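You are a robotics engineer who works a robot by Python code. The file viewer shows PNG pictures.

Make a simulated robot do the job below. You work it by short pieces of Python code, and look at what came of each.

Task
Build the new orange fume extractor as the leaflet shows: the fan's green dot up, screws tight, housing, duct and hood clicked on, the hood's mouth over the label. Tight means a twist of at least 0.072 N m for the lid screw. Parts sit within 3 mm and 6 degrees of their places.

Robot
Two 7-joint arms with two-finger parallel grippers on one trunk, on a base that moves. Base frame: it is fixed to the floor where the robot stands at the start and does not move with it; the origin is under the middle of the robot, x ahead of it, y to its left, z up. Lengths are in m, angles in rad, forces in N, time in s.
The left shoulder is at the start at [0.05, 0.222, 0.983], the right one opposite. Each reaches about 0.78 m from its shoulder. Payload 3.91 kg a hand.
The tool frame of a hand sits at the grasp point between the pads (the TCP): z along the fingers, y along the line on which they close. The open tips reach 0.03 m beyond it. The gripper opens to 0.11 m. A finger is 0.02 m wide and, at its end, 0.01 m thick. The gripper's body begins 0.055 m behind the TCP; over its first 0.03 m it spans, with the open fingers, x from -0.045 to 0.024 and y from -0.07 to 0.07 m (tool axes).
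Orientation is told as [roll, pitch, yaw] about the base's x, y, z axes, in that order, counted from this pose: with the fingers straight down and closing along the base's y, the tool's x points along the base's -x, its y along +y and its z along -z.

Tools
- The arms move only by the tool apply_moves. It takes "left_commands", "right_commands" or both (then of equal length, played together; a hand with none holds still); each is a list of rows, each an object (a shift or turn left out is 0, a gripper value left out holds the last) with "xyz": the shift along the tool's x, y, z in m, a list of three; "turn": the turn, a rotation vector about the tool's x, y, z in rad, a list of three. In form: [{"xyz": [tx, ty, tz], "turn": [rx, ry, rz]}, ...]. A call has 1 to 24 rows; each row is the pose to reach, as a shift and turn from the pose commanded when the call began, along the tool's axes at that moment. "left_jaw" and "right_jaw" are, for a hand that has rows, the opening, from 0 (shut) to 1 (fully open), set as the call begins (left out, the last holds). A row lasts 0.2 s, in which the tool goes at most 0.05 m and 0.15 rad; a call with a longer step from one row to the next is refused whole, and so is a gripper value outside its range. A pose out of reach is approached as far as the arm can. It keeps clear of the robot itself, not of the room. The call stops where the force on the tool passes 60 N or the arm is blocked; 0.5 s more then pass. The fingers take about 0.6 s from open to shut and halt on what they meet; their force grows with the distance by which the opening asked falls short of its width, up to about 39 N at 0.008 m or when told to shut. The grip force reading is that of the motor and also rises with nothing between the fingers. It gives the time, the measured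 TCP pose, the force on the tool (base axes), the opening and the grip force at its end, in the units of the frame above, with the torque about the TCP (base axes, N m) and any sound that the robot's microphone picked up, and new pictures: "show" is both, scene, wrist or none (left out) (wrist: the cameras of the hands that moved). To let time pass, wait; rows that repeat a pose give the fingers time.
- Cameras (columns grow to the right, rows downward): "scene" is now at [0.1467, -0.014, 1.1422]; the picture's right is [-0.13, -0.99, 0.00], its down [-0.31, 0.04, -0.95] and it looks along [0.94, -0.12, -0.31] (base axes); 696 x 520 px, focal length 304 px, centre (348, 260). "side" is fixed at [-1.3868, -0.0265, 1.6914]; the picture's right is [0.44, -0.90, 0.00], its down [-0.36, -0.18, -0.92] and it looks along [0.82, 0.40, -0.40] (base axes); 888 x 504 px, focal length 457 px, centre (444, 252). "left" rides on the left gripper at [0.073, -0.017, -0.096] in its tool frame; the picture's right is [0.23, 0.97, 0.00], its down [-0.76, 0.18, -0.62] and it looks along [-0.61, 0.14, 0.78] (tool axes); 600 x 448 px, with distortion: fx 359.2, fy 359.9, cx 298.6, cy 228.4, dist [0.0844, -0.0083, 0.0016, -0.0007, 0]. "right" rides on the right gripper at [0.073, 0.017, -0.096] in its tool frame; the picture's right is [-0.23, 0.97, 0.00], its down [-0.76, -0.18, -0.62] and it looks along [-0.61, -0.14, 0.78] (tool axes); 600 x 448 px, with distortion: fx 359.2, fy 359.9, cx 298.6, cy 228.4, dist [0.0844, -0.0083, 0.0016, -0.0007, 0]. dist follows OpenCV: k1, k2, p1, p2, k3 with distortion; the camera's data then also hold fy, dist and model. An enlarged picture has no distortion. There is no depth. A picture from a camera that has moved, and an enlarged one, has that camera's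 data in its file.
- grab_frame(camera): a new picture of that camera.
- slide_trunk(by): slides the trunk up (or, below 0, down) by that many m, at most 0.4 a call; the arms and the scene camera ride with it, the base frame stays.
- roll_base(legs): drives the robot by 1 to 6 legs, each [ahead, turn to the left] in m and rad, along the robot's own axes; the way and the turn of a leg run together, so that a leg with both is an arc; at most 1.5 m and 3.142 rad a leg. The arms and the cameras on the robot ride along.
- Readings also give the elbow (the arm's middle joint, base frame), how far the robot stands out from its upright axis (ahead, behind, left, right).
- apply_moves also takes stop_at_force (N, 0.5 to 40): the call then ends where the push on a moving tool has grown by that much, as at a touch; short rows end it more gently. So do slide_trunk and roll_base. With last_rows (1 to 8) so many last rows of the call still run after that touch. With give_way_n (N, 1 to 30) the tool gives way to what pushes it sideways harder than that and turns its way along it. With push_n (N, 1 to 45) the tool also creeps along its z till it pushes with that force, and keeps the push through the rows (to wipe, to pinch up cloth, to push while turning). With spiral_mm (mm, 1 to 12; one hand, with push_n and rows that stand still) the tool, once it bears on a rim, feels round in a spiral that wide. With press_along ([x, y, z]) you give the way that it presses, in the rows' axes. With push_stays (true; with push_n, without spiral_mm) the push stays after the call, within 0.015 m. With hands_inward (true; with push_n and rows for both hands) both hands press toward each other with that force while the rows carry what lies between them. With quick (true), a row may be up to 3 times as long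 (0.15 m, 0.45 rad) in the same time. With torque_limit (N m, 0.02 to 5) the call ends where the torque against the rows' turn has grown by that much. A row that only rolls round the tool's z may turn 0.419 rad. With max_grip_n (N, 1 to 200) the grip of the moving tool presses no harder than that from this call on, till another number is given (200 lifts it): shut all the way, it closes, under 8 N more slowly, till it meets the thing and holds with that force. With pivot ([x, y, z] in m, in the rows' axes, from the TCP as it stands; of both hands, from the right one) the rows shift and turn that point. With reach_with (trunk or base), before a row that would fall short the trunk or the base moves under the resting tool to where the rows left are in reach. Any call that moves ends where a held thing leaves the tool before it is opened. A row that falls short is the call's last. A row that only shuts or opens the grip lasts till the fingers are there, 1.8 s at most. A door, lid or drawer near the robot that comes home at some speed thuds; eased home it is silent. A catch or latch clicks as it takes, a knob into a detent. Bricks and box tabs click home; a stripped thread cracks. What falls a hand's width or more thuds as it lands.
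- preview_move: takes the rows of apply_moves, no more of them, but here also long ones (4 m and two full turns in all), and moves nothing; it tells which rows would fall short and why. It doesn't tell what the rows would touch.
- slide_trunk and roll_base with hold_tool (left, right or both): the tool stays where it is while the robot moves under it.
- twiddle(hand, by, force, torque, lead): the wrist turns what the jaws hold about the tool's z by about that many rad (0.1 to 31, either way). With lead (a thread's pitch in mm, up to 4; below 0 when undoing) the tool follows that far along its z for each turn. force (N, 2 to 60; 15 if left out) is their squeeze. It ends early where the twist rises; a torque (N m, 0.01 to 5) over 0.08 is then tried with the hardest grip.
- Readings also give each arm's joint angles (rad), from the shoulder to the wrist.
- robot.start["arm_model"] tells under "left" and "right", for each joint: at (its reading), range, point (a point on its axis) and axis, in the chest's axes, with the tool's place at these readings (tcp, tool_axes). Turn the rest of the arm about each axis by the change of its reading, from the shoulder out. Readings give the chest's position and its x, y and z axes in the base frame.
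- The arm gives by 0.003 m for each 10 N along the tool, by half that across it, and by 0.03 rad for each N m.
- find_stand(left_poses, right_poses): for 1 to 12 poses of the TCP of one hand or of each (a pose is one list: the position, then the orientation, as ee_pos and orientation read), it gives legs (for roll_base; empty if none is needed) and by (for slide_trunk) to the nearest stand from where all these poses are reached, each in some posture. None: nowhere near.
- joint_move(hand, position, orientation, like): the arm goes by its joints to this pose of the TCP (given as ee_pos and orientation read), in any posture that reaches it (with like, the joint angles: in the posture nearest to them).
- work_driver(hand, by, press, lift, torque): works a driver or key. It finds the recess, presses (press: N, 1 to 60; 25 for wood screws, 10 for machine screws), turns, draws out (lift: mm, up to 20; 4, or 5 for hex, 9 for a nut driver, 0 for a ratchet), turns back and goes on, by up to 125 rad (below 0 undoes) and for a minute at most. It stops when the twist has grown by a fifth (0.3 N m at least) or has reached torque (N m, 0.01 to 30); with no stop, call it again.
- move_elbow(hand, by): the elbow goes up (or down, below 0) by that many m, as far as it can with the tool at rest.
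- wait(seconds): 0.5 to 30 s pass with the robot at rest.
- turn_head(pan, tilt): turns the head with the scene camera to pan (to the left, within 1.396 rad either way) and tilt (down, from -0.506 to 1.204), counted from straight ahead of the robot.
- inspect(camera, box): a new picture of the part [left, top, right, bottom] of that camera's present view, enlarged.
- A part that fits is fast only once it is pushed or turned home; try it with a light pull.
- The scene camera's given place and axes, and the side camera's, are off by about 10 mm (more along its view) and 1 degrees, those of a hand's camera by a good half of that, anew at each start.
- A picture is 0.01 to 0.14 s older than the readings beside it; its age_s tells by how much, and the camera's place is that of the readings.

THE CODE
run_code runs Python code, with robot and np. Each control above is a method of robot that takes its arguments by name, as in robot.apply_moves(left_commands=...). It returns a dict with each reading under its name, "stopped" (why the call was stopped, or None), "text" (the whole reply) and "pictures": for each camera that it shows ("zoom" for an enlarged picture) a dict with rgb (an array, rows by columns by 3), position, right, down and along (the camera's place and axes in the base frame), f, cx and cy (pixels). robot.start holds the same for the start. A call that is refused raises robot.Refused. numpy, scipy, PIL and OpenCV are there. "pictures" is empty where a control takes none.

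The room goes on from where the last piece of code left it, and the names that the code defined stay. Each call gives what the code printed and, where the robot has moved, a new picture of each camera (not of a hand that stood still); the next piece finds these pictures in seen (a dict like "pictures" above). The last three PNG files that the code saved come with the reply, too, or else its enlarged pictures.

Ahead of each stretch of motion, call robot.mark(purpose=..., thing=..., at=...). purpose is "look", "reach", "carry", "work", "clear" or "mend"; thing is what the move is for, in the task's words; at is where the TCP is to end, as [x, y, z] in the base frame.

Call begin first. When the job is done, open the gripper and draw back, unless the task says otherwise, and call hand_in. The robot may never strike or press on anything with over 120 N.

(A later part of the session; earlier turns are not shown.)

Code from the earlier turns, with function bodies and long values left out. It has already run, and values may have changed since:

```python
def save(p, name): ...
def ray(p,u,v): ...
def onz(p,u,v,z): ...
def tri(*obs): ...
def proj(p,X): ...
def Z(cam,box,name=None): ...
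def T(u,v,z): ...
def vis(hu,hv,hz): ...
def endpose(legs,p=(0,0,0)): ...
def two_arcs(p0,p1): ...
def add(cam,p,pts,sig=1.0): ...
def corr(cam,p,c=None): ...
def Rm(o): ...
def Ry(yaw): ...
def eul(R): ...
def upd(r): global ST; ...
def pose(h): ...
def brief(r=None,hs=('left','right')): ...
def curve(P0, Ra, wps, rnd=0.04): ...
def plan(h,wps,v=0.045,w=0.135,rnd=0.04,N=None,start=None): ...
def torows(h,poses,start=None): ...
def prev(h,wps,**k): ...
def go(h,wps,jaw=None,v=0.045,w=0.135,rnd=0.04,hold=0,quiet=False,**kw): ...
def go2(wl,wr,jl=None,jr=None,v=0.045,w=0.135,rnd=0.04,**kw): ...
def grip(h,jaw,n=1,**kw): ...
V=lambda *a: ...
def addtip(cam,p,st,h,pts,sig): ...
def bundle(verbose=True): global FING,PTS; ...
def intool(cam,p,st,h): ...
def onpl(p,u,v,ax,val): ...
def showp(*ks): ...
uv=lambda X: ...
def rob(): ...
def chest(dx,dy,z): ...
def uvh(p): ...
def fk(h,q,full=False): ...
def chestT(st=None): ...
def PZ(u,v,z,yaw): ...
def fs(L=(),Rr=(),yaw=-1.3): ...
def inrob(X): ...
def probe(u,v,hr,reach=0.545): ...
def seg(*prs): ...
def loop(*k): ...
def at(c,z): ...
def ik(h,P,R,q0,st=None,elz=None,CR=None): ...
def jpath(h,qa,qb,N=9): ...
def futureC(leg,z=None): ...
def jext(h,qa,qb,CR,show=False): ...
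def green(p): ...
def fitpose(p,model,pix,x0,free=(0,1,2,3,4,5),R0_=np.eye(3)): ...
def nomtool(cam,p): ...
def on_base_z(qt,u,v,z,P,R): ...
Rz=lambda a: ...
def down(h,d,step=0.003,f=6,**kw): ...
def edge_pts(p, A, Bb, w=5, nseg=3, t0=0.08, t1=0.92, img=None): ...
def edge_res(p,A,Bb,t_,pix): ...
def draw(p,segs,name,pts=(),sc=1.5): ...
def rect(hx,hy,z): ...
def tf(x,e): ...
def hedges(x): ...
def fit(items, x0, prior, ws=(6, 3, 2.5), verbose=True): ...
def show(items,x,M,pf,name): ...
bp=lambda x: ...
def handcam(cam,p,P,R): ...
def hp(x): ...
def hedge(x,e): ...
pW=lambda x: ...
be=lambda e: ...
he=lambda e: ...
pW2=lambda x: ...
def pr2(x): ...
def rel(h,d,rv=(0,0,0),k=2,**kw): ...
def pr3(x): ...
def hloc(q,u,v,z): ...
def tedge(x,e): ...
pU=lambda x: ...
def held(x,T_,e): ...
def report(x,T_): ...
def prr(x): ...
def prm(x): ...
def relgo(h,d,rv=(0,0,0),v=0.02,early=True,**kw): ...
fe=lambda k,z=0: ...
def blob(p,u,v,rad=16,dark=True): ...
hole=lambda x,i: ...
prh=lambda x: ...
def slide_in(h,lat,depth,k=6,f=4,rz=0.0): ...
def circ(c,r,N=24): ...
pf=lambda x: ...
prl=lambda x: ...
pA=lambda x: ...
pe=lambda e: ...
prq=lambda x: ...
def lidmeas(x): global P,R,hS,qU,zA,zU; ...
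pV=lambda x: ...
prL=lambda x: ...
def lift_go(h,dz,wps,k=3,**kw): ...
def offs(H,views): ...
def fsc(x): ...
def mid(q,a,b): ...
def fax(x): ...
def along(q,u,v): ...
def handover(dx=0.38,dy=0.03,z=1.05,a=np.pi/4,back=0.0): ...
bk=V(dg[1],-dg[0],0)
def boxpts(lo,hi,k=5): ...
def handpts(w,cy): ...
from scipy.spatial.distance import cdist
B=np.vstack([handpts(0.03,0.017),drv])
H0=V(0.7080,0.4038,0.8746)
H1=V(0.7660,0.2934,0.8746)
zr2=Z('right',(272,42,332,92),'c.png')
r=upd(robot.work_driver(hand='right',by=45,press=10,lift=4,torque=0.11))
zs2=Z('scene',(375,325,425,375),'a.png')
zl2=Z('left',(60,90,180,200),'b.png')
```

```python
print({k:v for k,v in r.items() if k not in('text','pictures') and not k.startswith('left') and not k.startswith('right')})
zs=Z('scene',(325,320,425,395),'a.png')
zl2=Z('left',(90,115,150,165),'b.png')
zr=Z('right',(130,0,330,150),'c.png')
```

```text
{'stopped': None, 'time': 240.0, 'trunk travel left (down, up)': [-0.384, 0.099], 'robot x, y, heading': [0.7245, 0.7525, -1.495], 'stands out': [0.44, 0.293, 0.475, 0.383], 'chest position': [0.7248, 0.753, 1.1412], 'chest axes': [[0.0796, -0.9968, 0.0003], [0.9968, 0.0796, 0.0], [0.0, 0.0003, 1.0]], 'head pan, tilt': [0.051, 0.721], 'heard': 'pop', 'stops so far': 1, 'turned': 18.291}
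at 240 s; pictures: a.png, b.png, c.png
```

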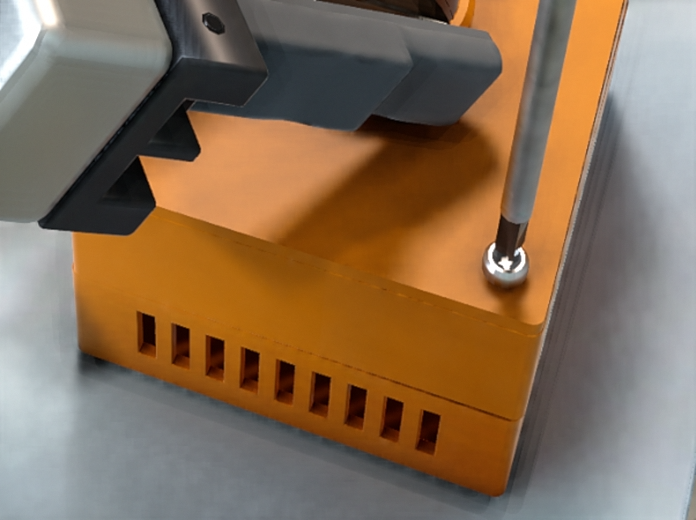

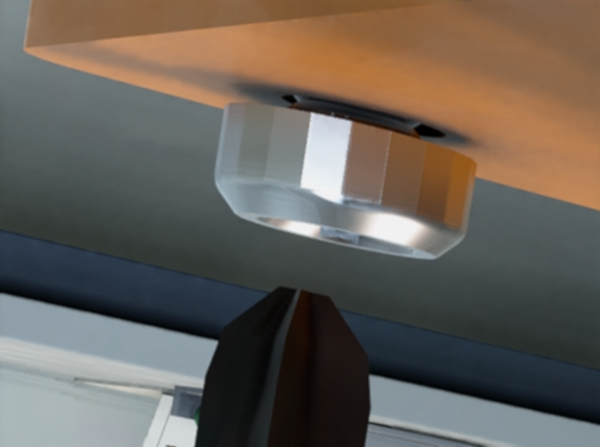

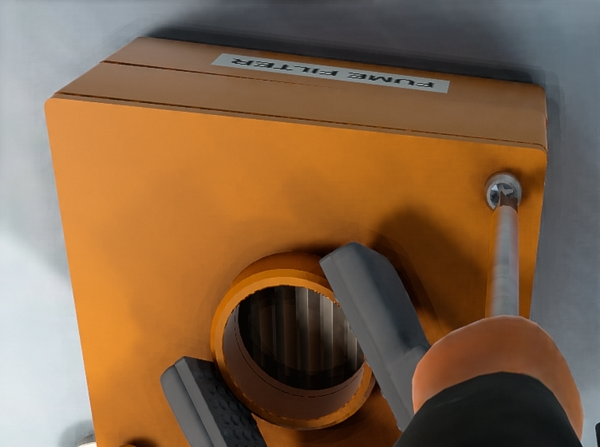

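```python
zs=Z('scene',(365,350,415,392),'a.png')
zl2=Z('left',(400,0,540,120),'b.png')
zr=Z('right',(140,5,240,65),'c.png')
print(robot.start['text'][:3000])
```

```text
time: 0.0
left_ee_pos: [0.3411, 0.2153, 1.0648]
left_orientation: [0.0, -0.001, 0.002]
left_ft_force: [0.1, -0.1, 0.1]
left_ft_torque: [0.03, 0.01, 0.01]
left_grip_width: 0.1099
left_grasp_force: 0.0
left_joint angles: [-0.258, 2.45, 0.806, 1.784, 2.478, -1.676, 0.75]
left_elbow: [0.1216, 0.4029, 1.2077]
right_ee_pos: [0.3929, -0.0926, 1.0891]
right_orientation: [0.0, 0.0, 0.001]
right_ft_force: [0.2, 0.6, 0.0]
right_ft_torque: [0.02, 0.01, -0.01]
right_grip_width: 0.1103
right_grasp_force: 0.0
right_joint angles: [2.185, 0.41, -1.422, 1.415, -1.026, 2.011, -1.967]
right_elbow: [0.277, -0.3237, 1.1445]
trunk travel left (down, up): [-0.225, 0.257]
robot x, y, heading: [-0.001, 0.0012, 0.004]
stands out: [0.438, 0.293, 0.475, 0.389]
chest position: [0.0007, 0.0002, 0.9819]
chest axes: [[1.0, 0.0, 0.0], [0.0, 1.0, 0.0], [0.0, 0.0, 1.0]]
head pan, tilt: [-0.131, 0.319]
at 240 s; pictures: a.png, b.png, c.png
```

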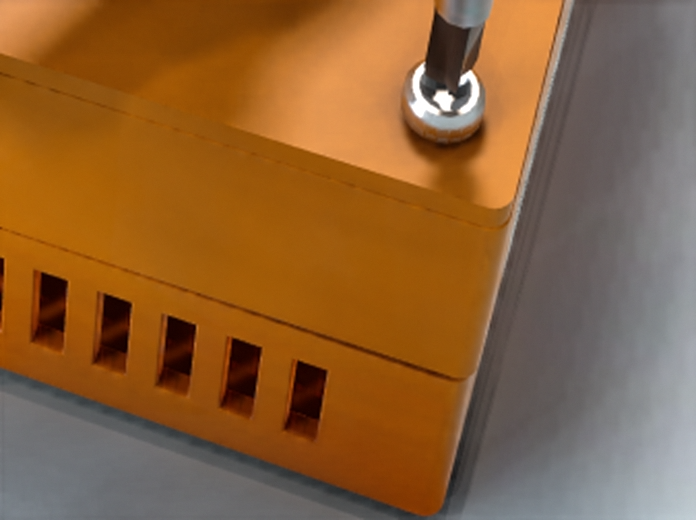

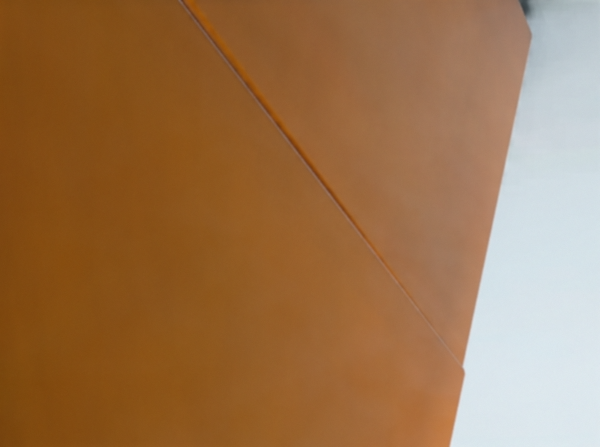

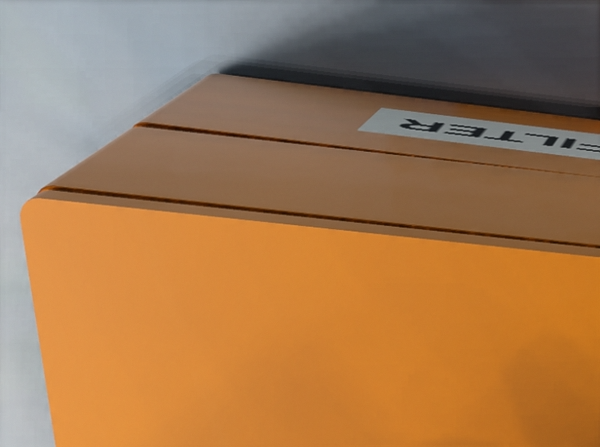

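```python
robot.mark(purpose='mend',thing='press the housing home',at=[float(a) for a in pose('left')[0]-V(0,0,0.002)])
r=rel('left',V(0,0,-0.010),k=6,stop_at_force=24); print(r.get('heard'))
zs=Z('scene',(365,350,415,392),'a.png')
zl2=Z('left',(400,0,540,120),'b.png')
zr=Z('right',(140,5,240,65),'c.png')
```

```text
t 241.6 stopped None ["left joints allow a turn about the tool's z of: [5.411, -3.665]", 'stops so far: 1']
  left [0.7522, 0.3533, 0.8985] [0.008, -0.98, -2.678] F [2.7, 0.1, 15.7] T [0.02, 0.23, -0.13] w 0.0411 g 17.7 
     q [1.002, 0.759, -1.422, 2.08, 0.916, -0.581, 0.209] el [1.1548, 0.5417, 1.019]
None
at 242 s; pictures: scene, side, a.png, b.png, c.png
```

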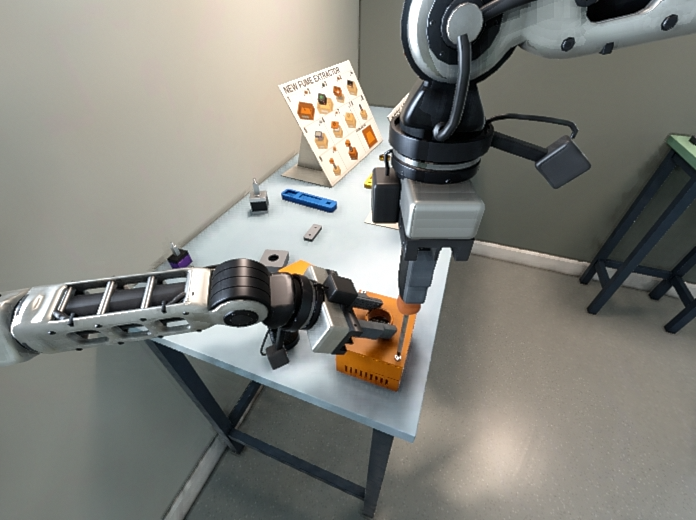

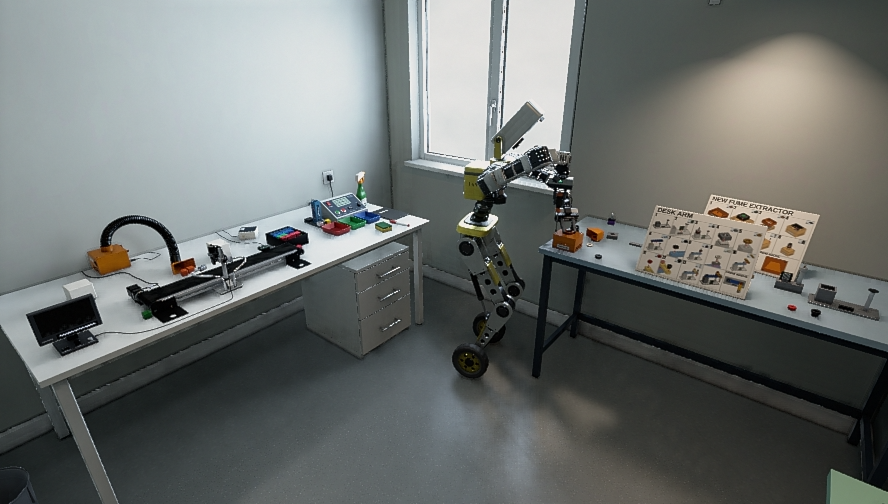

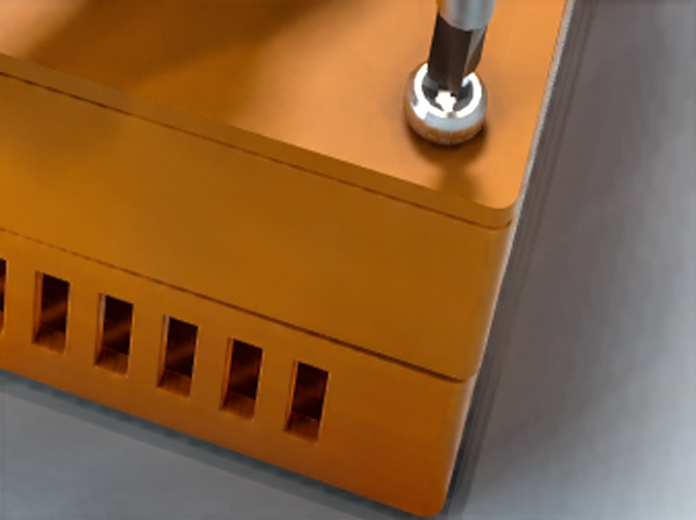

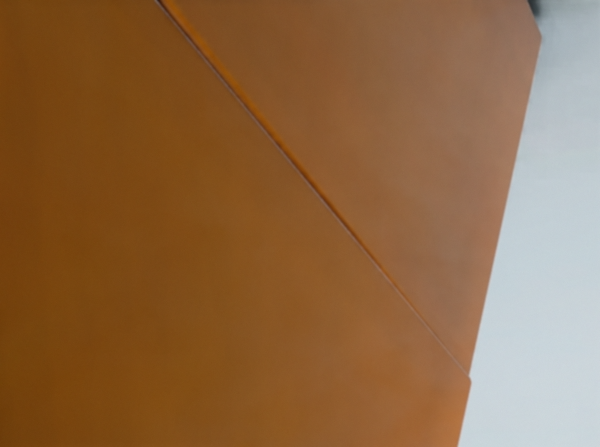

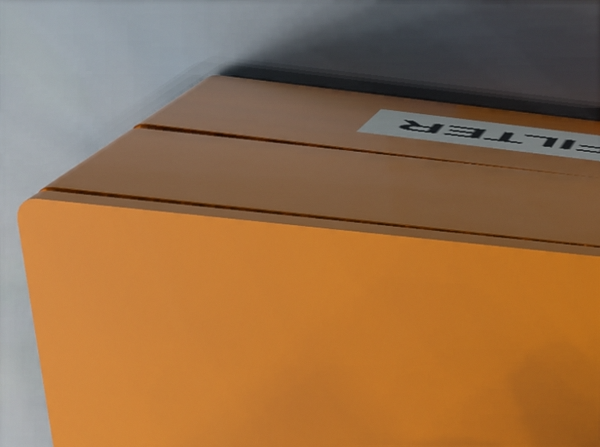

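```python
import linecache
ks=[k for k in linecache.cache.keys() if not k.endswith('.py')]
print(len(ks),ks[:80])
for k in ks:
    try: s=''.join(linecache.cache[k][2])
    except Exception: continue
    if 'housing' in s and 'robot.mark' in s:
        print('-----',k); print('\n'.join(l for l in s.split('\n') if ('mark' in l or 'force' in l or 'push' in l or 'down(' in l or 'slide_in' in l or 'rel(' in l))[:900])
```

```text
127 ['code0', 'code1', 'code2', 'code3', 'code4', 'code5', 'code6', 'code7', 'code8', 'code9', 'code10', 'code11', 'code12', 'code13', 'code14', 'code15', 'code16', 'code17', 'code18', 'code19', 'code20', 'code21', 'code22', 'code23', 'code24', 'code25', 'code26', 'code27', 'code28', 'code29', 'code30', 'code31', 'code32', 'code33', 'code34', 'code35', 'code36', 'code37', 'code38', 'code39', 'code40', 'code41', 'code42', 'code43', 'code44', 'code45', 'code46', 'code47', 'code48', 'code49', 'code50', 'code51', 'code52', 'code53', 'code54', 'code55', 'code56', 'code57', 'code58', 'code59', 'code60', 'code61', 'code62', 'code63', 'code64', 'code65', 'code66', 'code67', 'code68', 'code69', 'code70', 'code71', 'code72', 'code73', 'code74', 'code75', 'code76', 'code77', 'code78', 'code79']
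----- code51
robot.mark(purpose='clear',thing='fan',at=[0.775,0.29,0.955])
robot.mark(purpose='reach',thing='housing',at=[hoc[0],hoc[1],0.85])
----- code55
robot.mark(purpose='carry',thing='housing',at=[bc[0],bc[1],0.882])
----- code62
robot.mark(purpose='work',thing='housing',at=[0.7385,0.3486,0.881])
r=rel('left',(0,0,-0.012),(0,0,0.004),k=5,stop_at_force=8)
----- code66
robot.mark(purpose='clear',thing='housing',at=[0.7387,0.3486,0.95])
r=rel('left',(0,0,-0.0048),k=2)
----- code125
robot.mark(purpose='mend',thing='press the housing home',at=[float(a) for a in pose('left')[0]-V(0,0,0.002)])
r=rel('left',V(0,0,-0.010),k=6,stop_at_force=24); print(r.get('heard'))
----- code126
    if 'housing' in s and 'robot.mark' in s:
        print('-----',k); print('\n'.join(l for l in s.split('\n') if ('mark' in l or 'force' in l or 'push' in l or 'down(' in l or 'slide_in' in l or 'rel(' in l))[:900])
at 242 s; pictures: none, as the robot has not moved
```

```python
robot.mark(purpose='work',thing='hold the lid; driver over the near screw',at=[0.7109,0.4035,1.0525])
PLn,RLn=pose('left');PRn,RRn=pose('right')
rowsL=[dict(xyz=[float(a) for a in RLn.T@V(0,0,0.010*f)]) for f in(0.5,1)]
rowsR=[dict(xyz=[float(a) for a in RRn.T@V(0,0,0.0015*f)]) for f in(0.5,1)]
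r=upd(robot.apply_moves(left_commands=rowsL,right_commands=rowsR)); brief(r)
zs2=Z('scene',(375,325,425,375),'a.png')
zl2=Z('left',(60,90,180,200),'b.png')
zr2=Z('right',(272,42,332,92),'c.png')
```

```text
t 242.3 stopped None ["left joints allow a turn about the tool's z of: [5.411, -3.665]", "right joints allow a turn about the tool's z of: [0.698, -6.109]", 'stops so far: 1']
  left [0.7519, 0.3533, 0.8988] [0.002, -0.966, -2.669] F [-0.3, 0.6, 0.9] T [-0.05, 0.1, 0.02] w 0.0411 g 17.9 
     q [1.007, 0.754, -1.419, 2.086, 0.916, -0.607, 0.223] el [1.155, 0.5389, 1.023]
  right [0.7099, 0.403, 1.0526] [-0.007, 0.006, 0.128] F [0.1, -0.4, -1.1] T [-0.03, 0.02, 0.03] w 0.0287 g 39.0 
     q [2.173, 0.398, -1.857, 1.957, -1.07, 1.356, 2.944] el [0.4306, 0.4406, 1.2934]
at 242 s; pictures: scene, side, a.png, b.png, c.png
```

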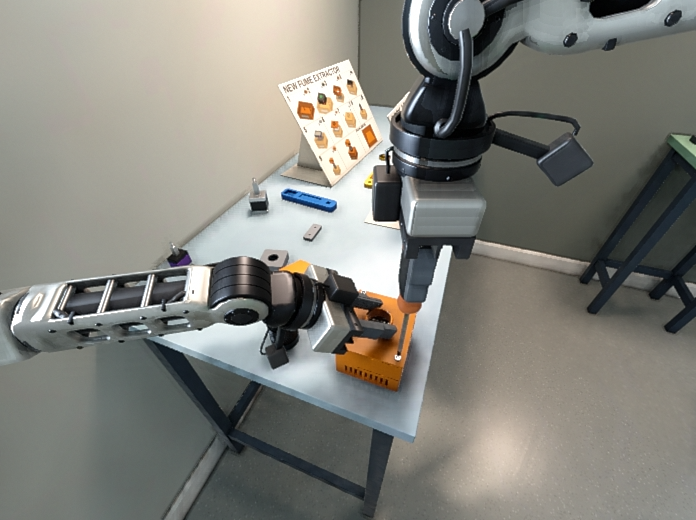

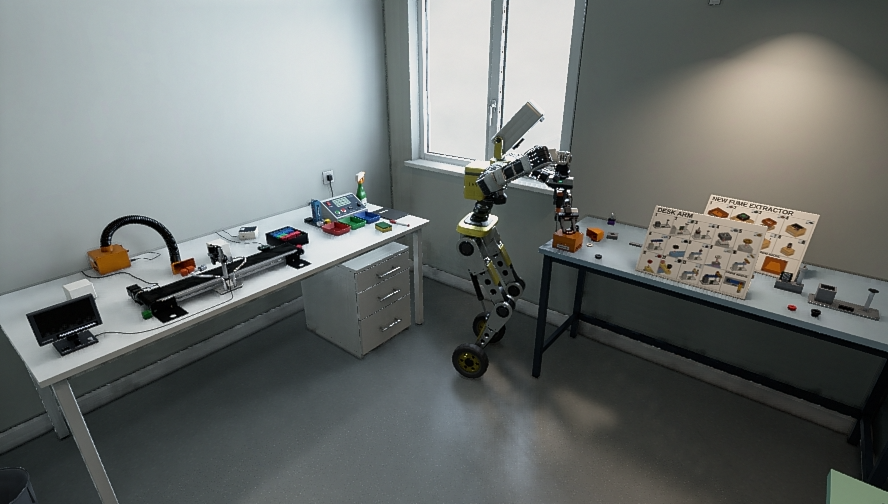

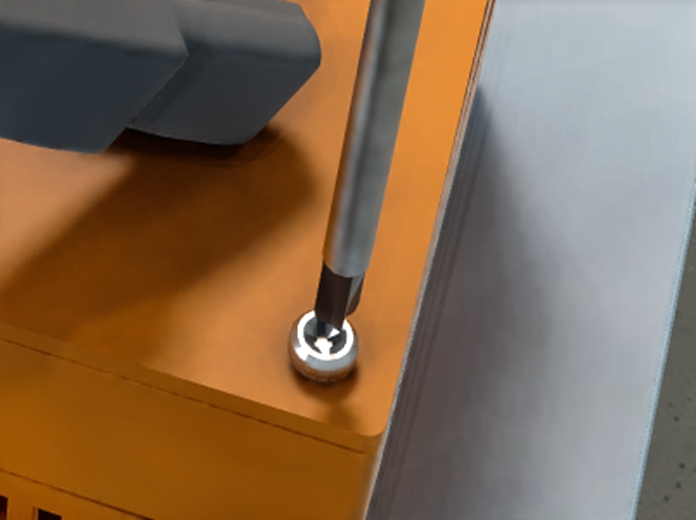

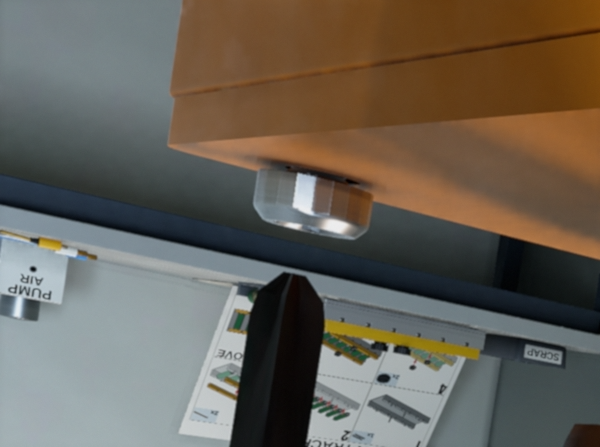

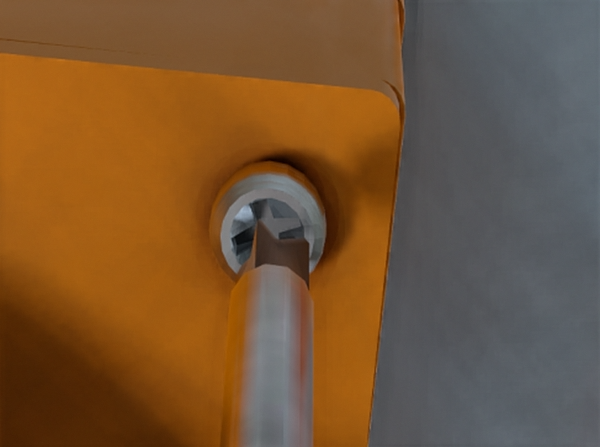

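```python
robot.mark(purpose='work',thing='tighten the near lid screw',at=[0.710,0.403,1.046])
r=upd(robot.work_driver(hand='right',by=20,press=10,lift=4,torque=0.11)); brief(r)
zs2=Z('scene',(365,335,425,392),'a.png')
zl2=Z('left',(60,90,180,200),'b.png')
```

```text
t 277.2 stopped the twist has grown ['stops so far: 1', 'turned: 5.637', 'stopped: the twist has grown']
  left [0.7518, 0.3533, 0.8988] [0.001, -0.962, -2.669] F [-0.3, 0.5, -0.7] T [-0.06, 0.02, 0.01] w 0.0411 g 17.9 
     q [1.005, 0.752, -1.421, 2.084, 0.913, -0.607, 0.223] el [1.1538, 0.5407, 1.0194]
  right [0.7111, 0.4014, 1.0446] [-0.002, -0.001, 2.194] F [-0.3, 0.5, 0.5] T [-0.06, 0.04, 0.01] w 0.0287 g 39.0 
     q [1.944, 0.435, -1.648, 1.958, -1.225, 1.52, 0.956] el [0.4212, 0.4175, 1.2412]
at 277 s; pictures: scene, right, side, a.png, b.png
```

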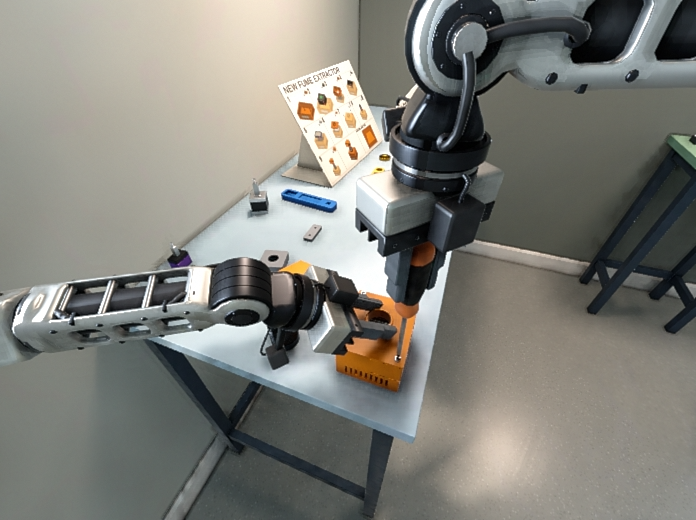

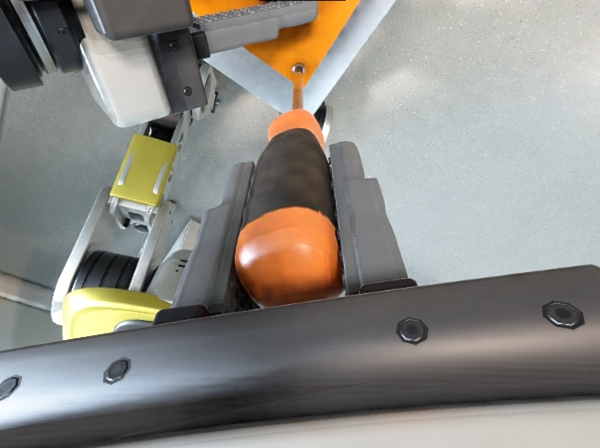

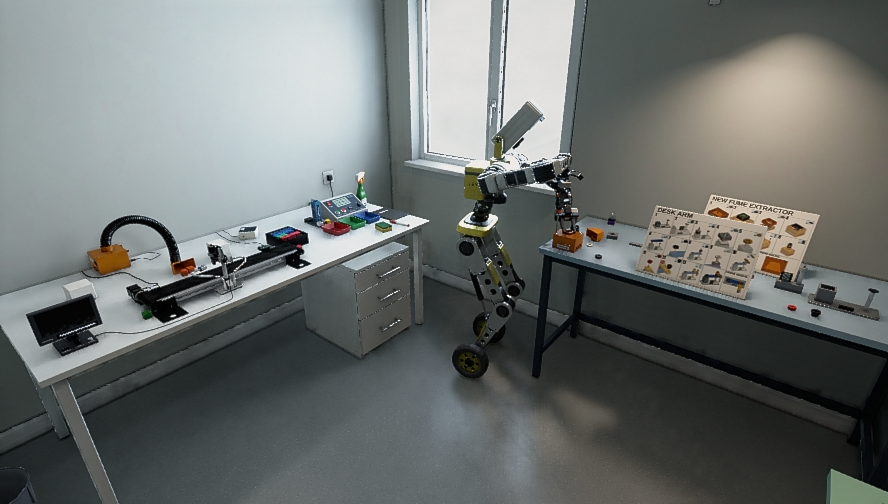

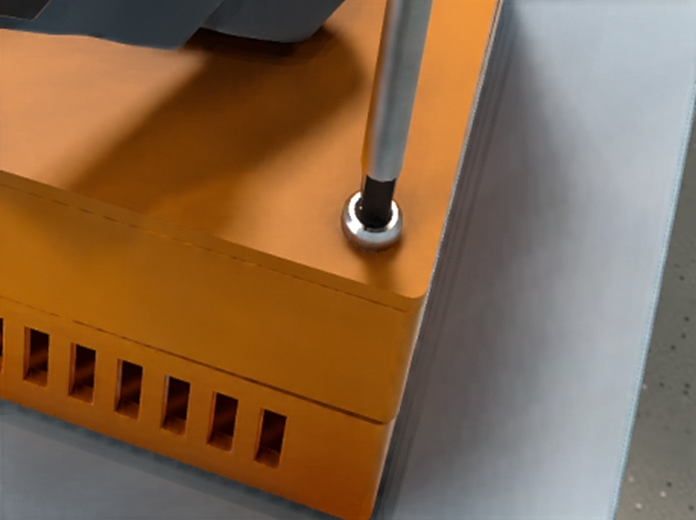

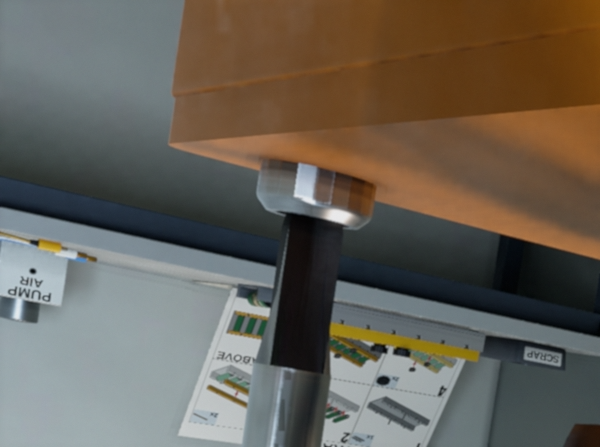

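```python
PRn,RRn=pose('right')
tgt=V(0.7685,0.2915,1.0595)
robot.mark(purpose='reach',thing='far lid screw, with the screwdriver',at=[float(a) for a in tgt])
mid=(PRn+tgt)/2-bk*0.03
wps=[(PRn+V(0,0,0.035),RRn),(at(mid,1.095),Ry(2.194+0.45)),(at(tgt,1.085),Ry(2.194+0.9)),(tgt,Ry(2.194+0.9))]
ps=plan('right',wps,v=0.028,rnd=0.02)
PLn,RLn=pose('left'); A=handpts(0.042,-0.017)@RLn.T+PLn
print(len(ps),[round(float(cdist(A,B@b[1].T+b[0]).min()),3) for b in ps]); print([(b[0]*1000).round() for b in ps])
assert min(float(cdist(A,B@b[1].T+b[0]).min()) for b in ps)>0.012
r=go('right',wps,v=0.028,rnd=0.02)
zs2=Z('scene',(340,265,390,315),'a.png')
zl2=Z('left',(400,165,520,275),'b.png')
zr2=Z('right',(272,42,332,92),'c.png')
```

```text
10 [0.02, 0.017, 0.018, 0.027, 0.037, 0.028, 0.021, 0.02, 0.022, 0.019]
[array([ 711.,  401., 1058.]), array([ 711.,  392., 1080.]), array([ 712.,  372., 1086.]), array([ 713.,  352., 1091.]), array([ 717.,  335., 1093.]), array([ 729.,  321., 1092.]), array([ 745.,  309., 1089.]), array([ 760.,  297., 1085.]), array([ 768.,  292., 1070.]), array([ 768.,  292., 1060.])]
t 279.7 stopped None ["right joints allow a turn about the tool's z of: [3.665, -2.618]", 'stops so far: 1']
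  right [0.7691, 0.2918, 1.0586] [0.004, -0.005, 3.094] F [0.5, 0.3, -1.5] T [0.01, 0.02, -0.01] w 0.0287 g 38.9 
     q [1.826, 0.162, -1.573, 1.34, -1.339, 1.669, -0.257] el [0.5031, 0.3986, 1.2202]
at 280 s; pictures: scene, right, side, a.png, b.png, c.png
```

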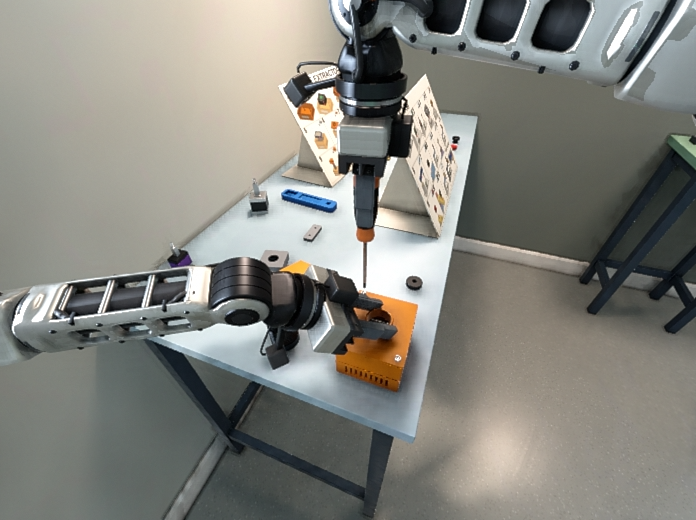

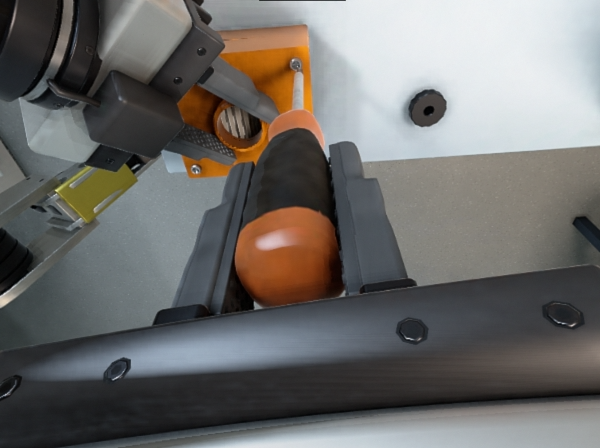

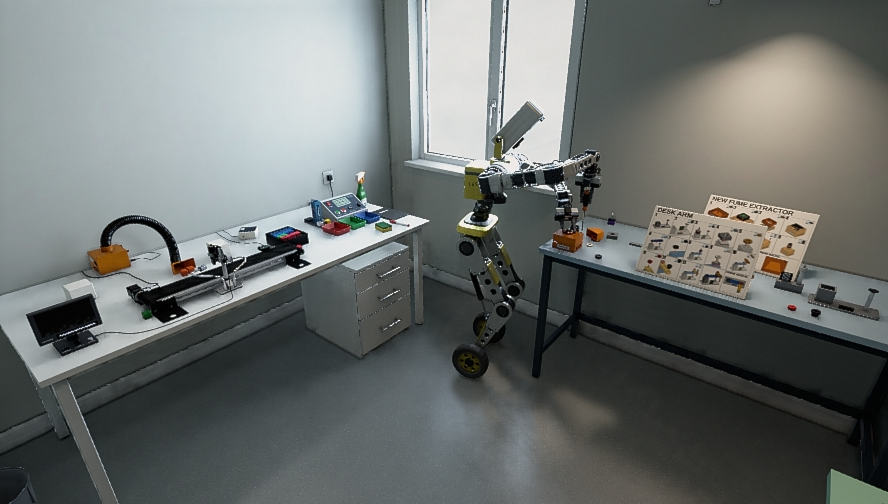

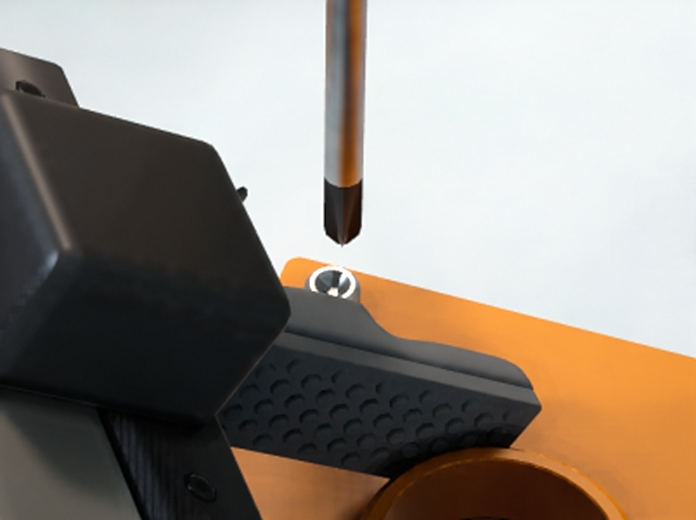

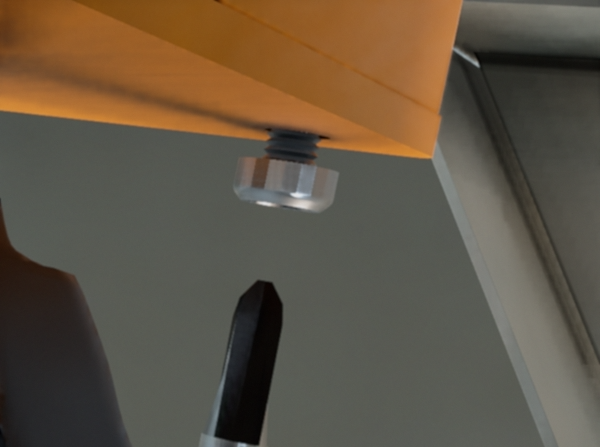

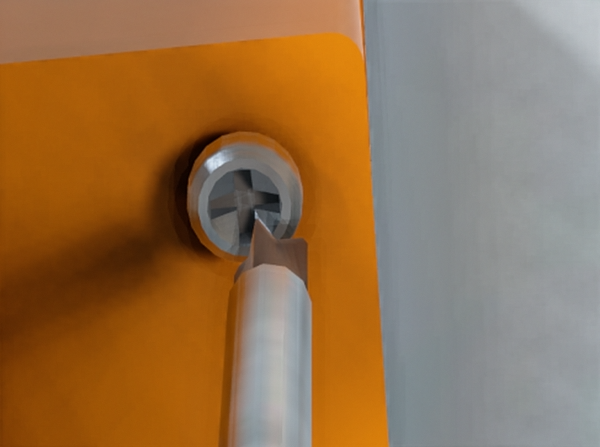

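```python
d=offs(at(H1,0.882),[(corr('scene',zs2),(343,246),(332,283),2),(corr('left',zl2),(265,281),(281,207),2),(corr('right',zr2),(274,238),(245,208),5)])
```

```text
offset mm [-1.16 -1.72  7.43] [-0.5 -1.   0.5 -0.6 -0.8  1.6]
at 280 s; pictures: none, as the robot has not moved
```

```python
robot.mark(purpose='work',thing='tighten the far lid screw',at=[0.770,0.293,1.045])
PLn,RLn=pose('left');PRn,RRn=pose('right')
rowsL=[dict(xyz=[float(a) for a in RLn.T@V(0,0,-0.002*f)]) for f in(0.6,1)]
rowsR=[dict(xyz=[float(a) for a in RRn.T@V(0.001,0.0015,-0.002)*f]) for f in(0.6,1)]
r=upd(robot.apply_moves(left_commands=rowsL,right_commands=rowsR)); brief(r)
zr2=Z('right',(272,42,332,92),'c.png')
dP=np.array(r['right_ee_pos'])-PRn; res=d+dP; print('rest offset',res*1000)
assert np.linalg.norm(res[:2])<0.0013
r=upd(robot.work_driver(hand='right',by=45,press=10,lift=4,torque=0.11)); brief(r)
zs2=Z('scene',(325,275,435,395),'a.png')
zl2=Z('left',(400,155,520,265),'b.png')
```

```text
t 280.4 stopped None ["left joints allow a turn about the tool's z of: [5.411, -3.665]", "right joints allow a turn about the tool's z of: [3.665, -2.618]", 'heard: snap', 'stops so far: 1']
  left [0.7514, 0.3538, 0.8991] [-0.001, -0.966, -2.666] F [1.4, -0.2, 4.1] T [0.0, 0.12, 0.02] w 0.0411 g 17.2 
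     q [1.002, 0.754, -1.419, 2.082, 0.913, -0.604, 0.222] el [1.1552, 0.5375, 1.0204]
  right [0.7699, 0.2937, 1.0584] [0.004, -0.004, 3.094] F [-0.7, -0.1, -0.2] T [-0.01, -0.02, 0.0] w 0.0287 g 39.2 
     q [1.824, 0.164, -1.574, 1.349, -1.34, 1.665, -0.246] el [0.5031, 0.3986, 1.2202]
rest offset [-0.365   0.1787  7.2318]
t 337.5 stopped None ['stops so far: 1', 'turned: 16.72']
  left [0.7514, 0.354, 0.8991] [0.001, -0.966, -2.668] F [0.3, 0.1, 4.0] T [0.01, 0.08, -0.01] w 0.041 g 17.0 
     q [1.0, 0.754, -1.419, 2.084, 0.911, -0.602, 0.223] el [1.1552, 0.5375, 1.0204]
  right [0.7687, 0.294, 1.0521] [-0.006, 0.001, 0.484] F [0.1, -0.1, -1.0] T [0.0, 0.02, 0.03] w 0.0287 g 39.3 
     q [1.758, 0.175, -1.501, 1.37, -1.414, 1.702, 2.377] el [0.4996, 0.3913, 1.1984]
at 338 s; pictures: scene, right, side, c.png, a.png, b.png
```

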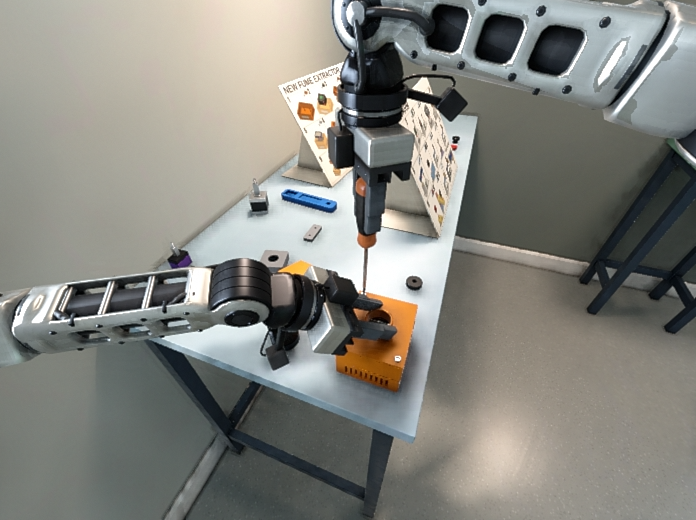

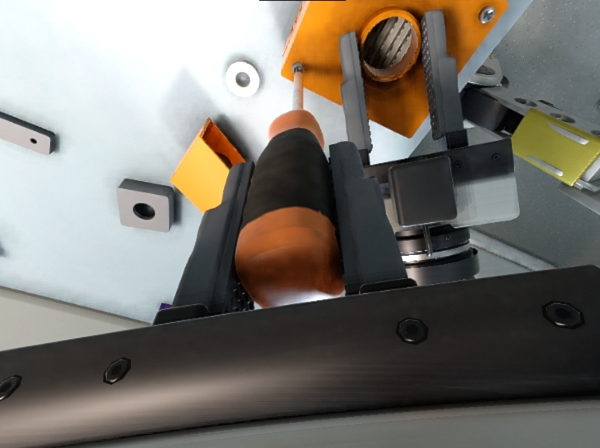

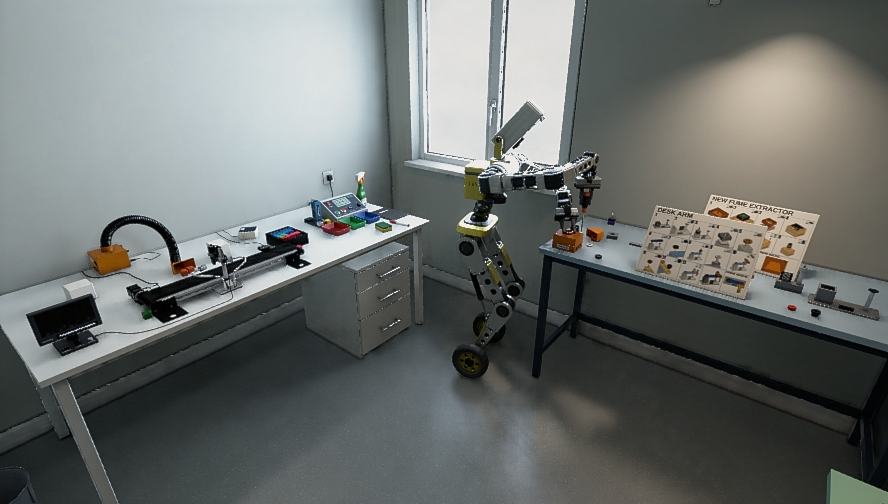

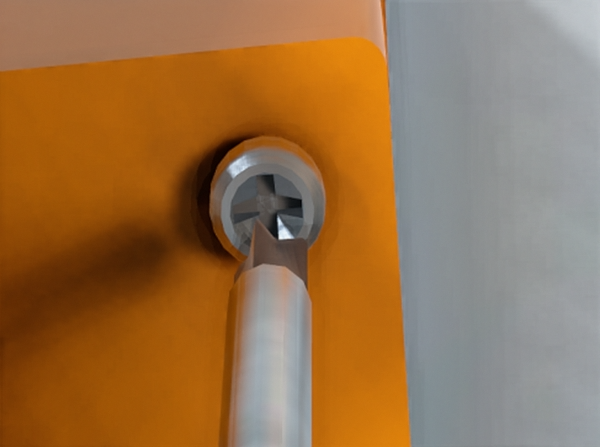

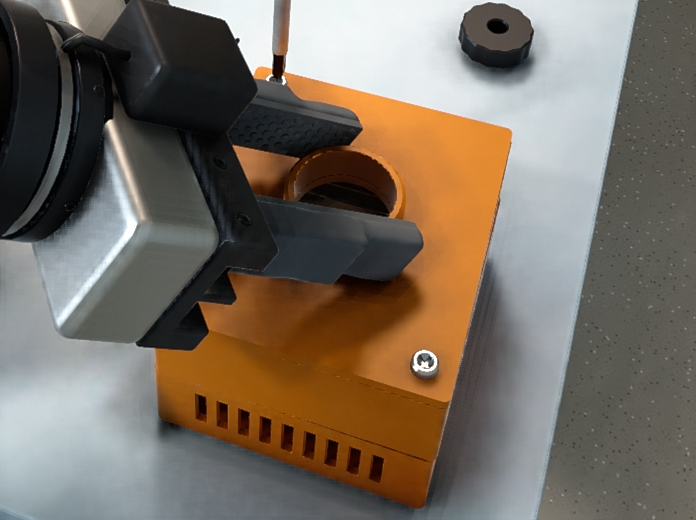

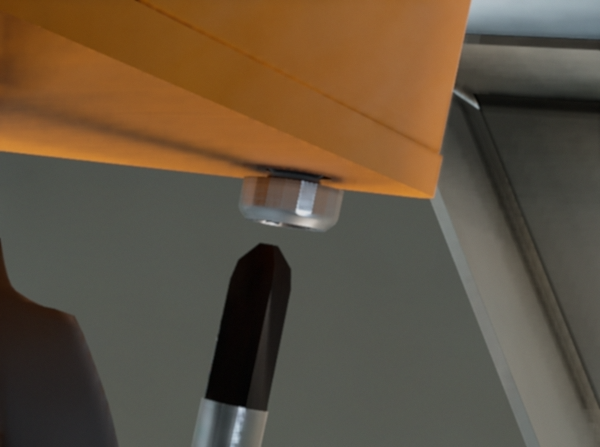

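```python
zs2=Z('scene',(340,265,390,315),'a.png')
zr2=Z('right',(272,42,332,92),'c.png')
```

```text
at 338 s; pictures: a.png, c.png
```

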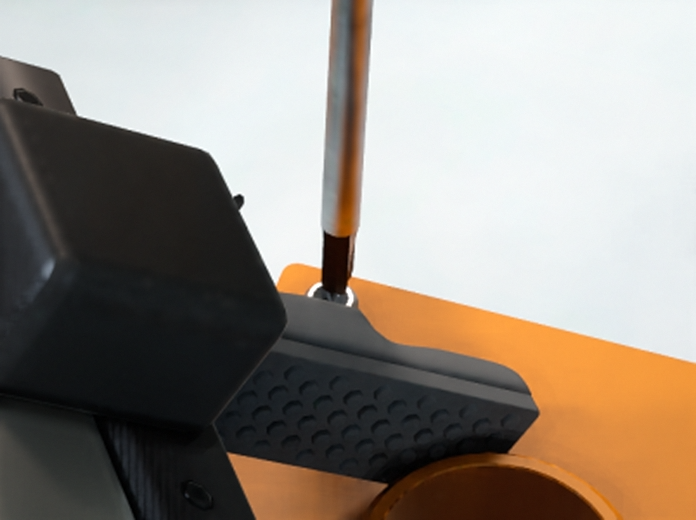

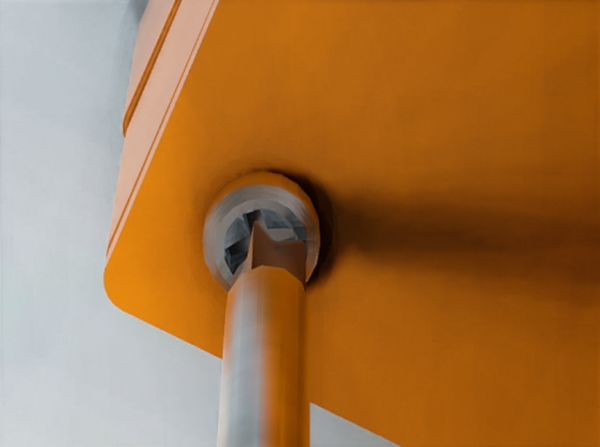

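```python
d=offs(at(H1,0.880),[(corr('scene',zs2),(336,293),(331,298),3),(corr('left',zl2),(268,244),(287,225),2),(corr('right',zr2),(270,240),(262,243),5)])
robot.mark(purpose='work',thing='tighten the far lid screw',at=[0.770,0.293,1.045])
assert np.linalg.norm(d[:2])<0.003
r=rel('right',V(-d[0]*0.7,-d[1]*0.7,0.0015),k=1)
r=upd(robot.work_driver(hand='right',by=20,press=10,lift=4,torque=0.11)); brief(r)
zs2=Z('scene',(325,275,435,395),'a.png')
zl2=Z('left',(400,155,520,265),'b.png')
zl3=Z('left',(400,0,540,120),'c.png')
```

```text
offset mm [-1.11  0.67  2.19] [ 0.6 -0.1  0.5  0.1  0.8 -0.2]
t 338.0 stopped None ["right joints allow a turn about the tool's z of: [0.698, -5.236]", 'stops so far: 1']
  right [0.769, 0.2933, 1.0536] [-0.007, -0.002, 0.483] F [0.2, 0.1, -0.5] T [0.0, -0.05, 0.0] w 0.0287 g 39.0 
     q [1.761, 0.169, -1.499, 1.36, -1.412, 1.705, 2.374] el [0.4982, 0.3943, 1.203]
t 381.3 stopped the twist has grown ['stops so far: 1', 'turned: 7.261', 'stopped: the twist has grown']
  left [0.7514, 0.354, 0.8991] [-0.001, -0.966, -2.666] F [0.1, 0.2, 4.6] T [-0.02, 0.11, 0.0] w 0.041 g 17.1 
     q [1.002, 0.754, -1.419, 2.084, 0.911, -0.602, 0.222] el [1.1552, 0.5375, 1.0204]
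  right [0.7697, 0.2931, 1.0455] [0.001, 0.009, 2.372] F [0.3, -0.4, 1.1] T [0.02, 0.03, -0.03] w 0.0287 g 38.7 
     q [1.714, 0.171, -1.461, 1.372, -1.463, 1.724, 0.494] el [0.498, 0.3892, 1.1877]
at 381 s; pictures: scene, right, side, a.png, b.png, c.png
```

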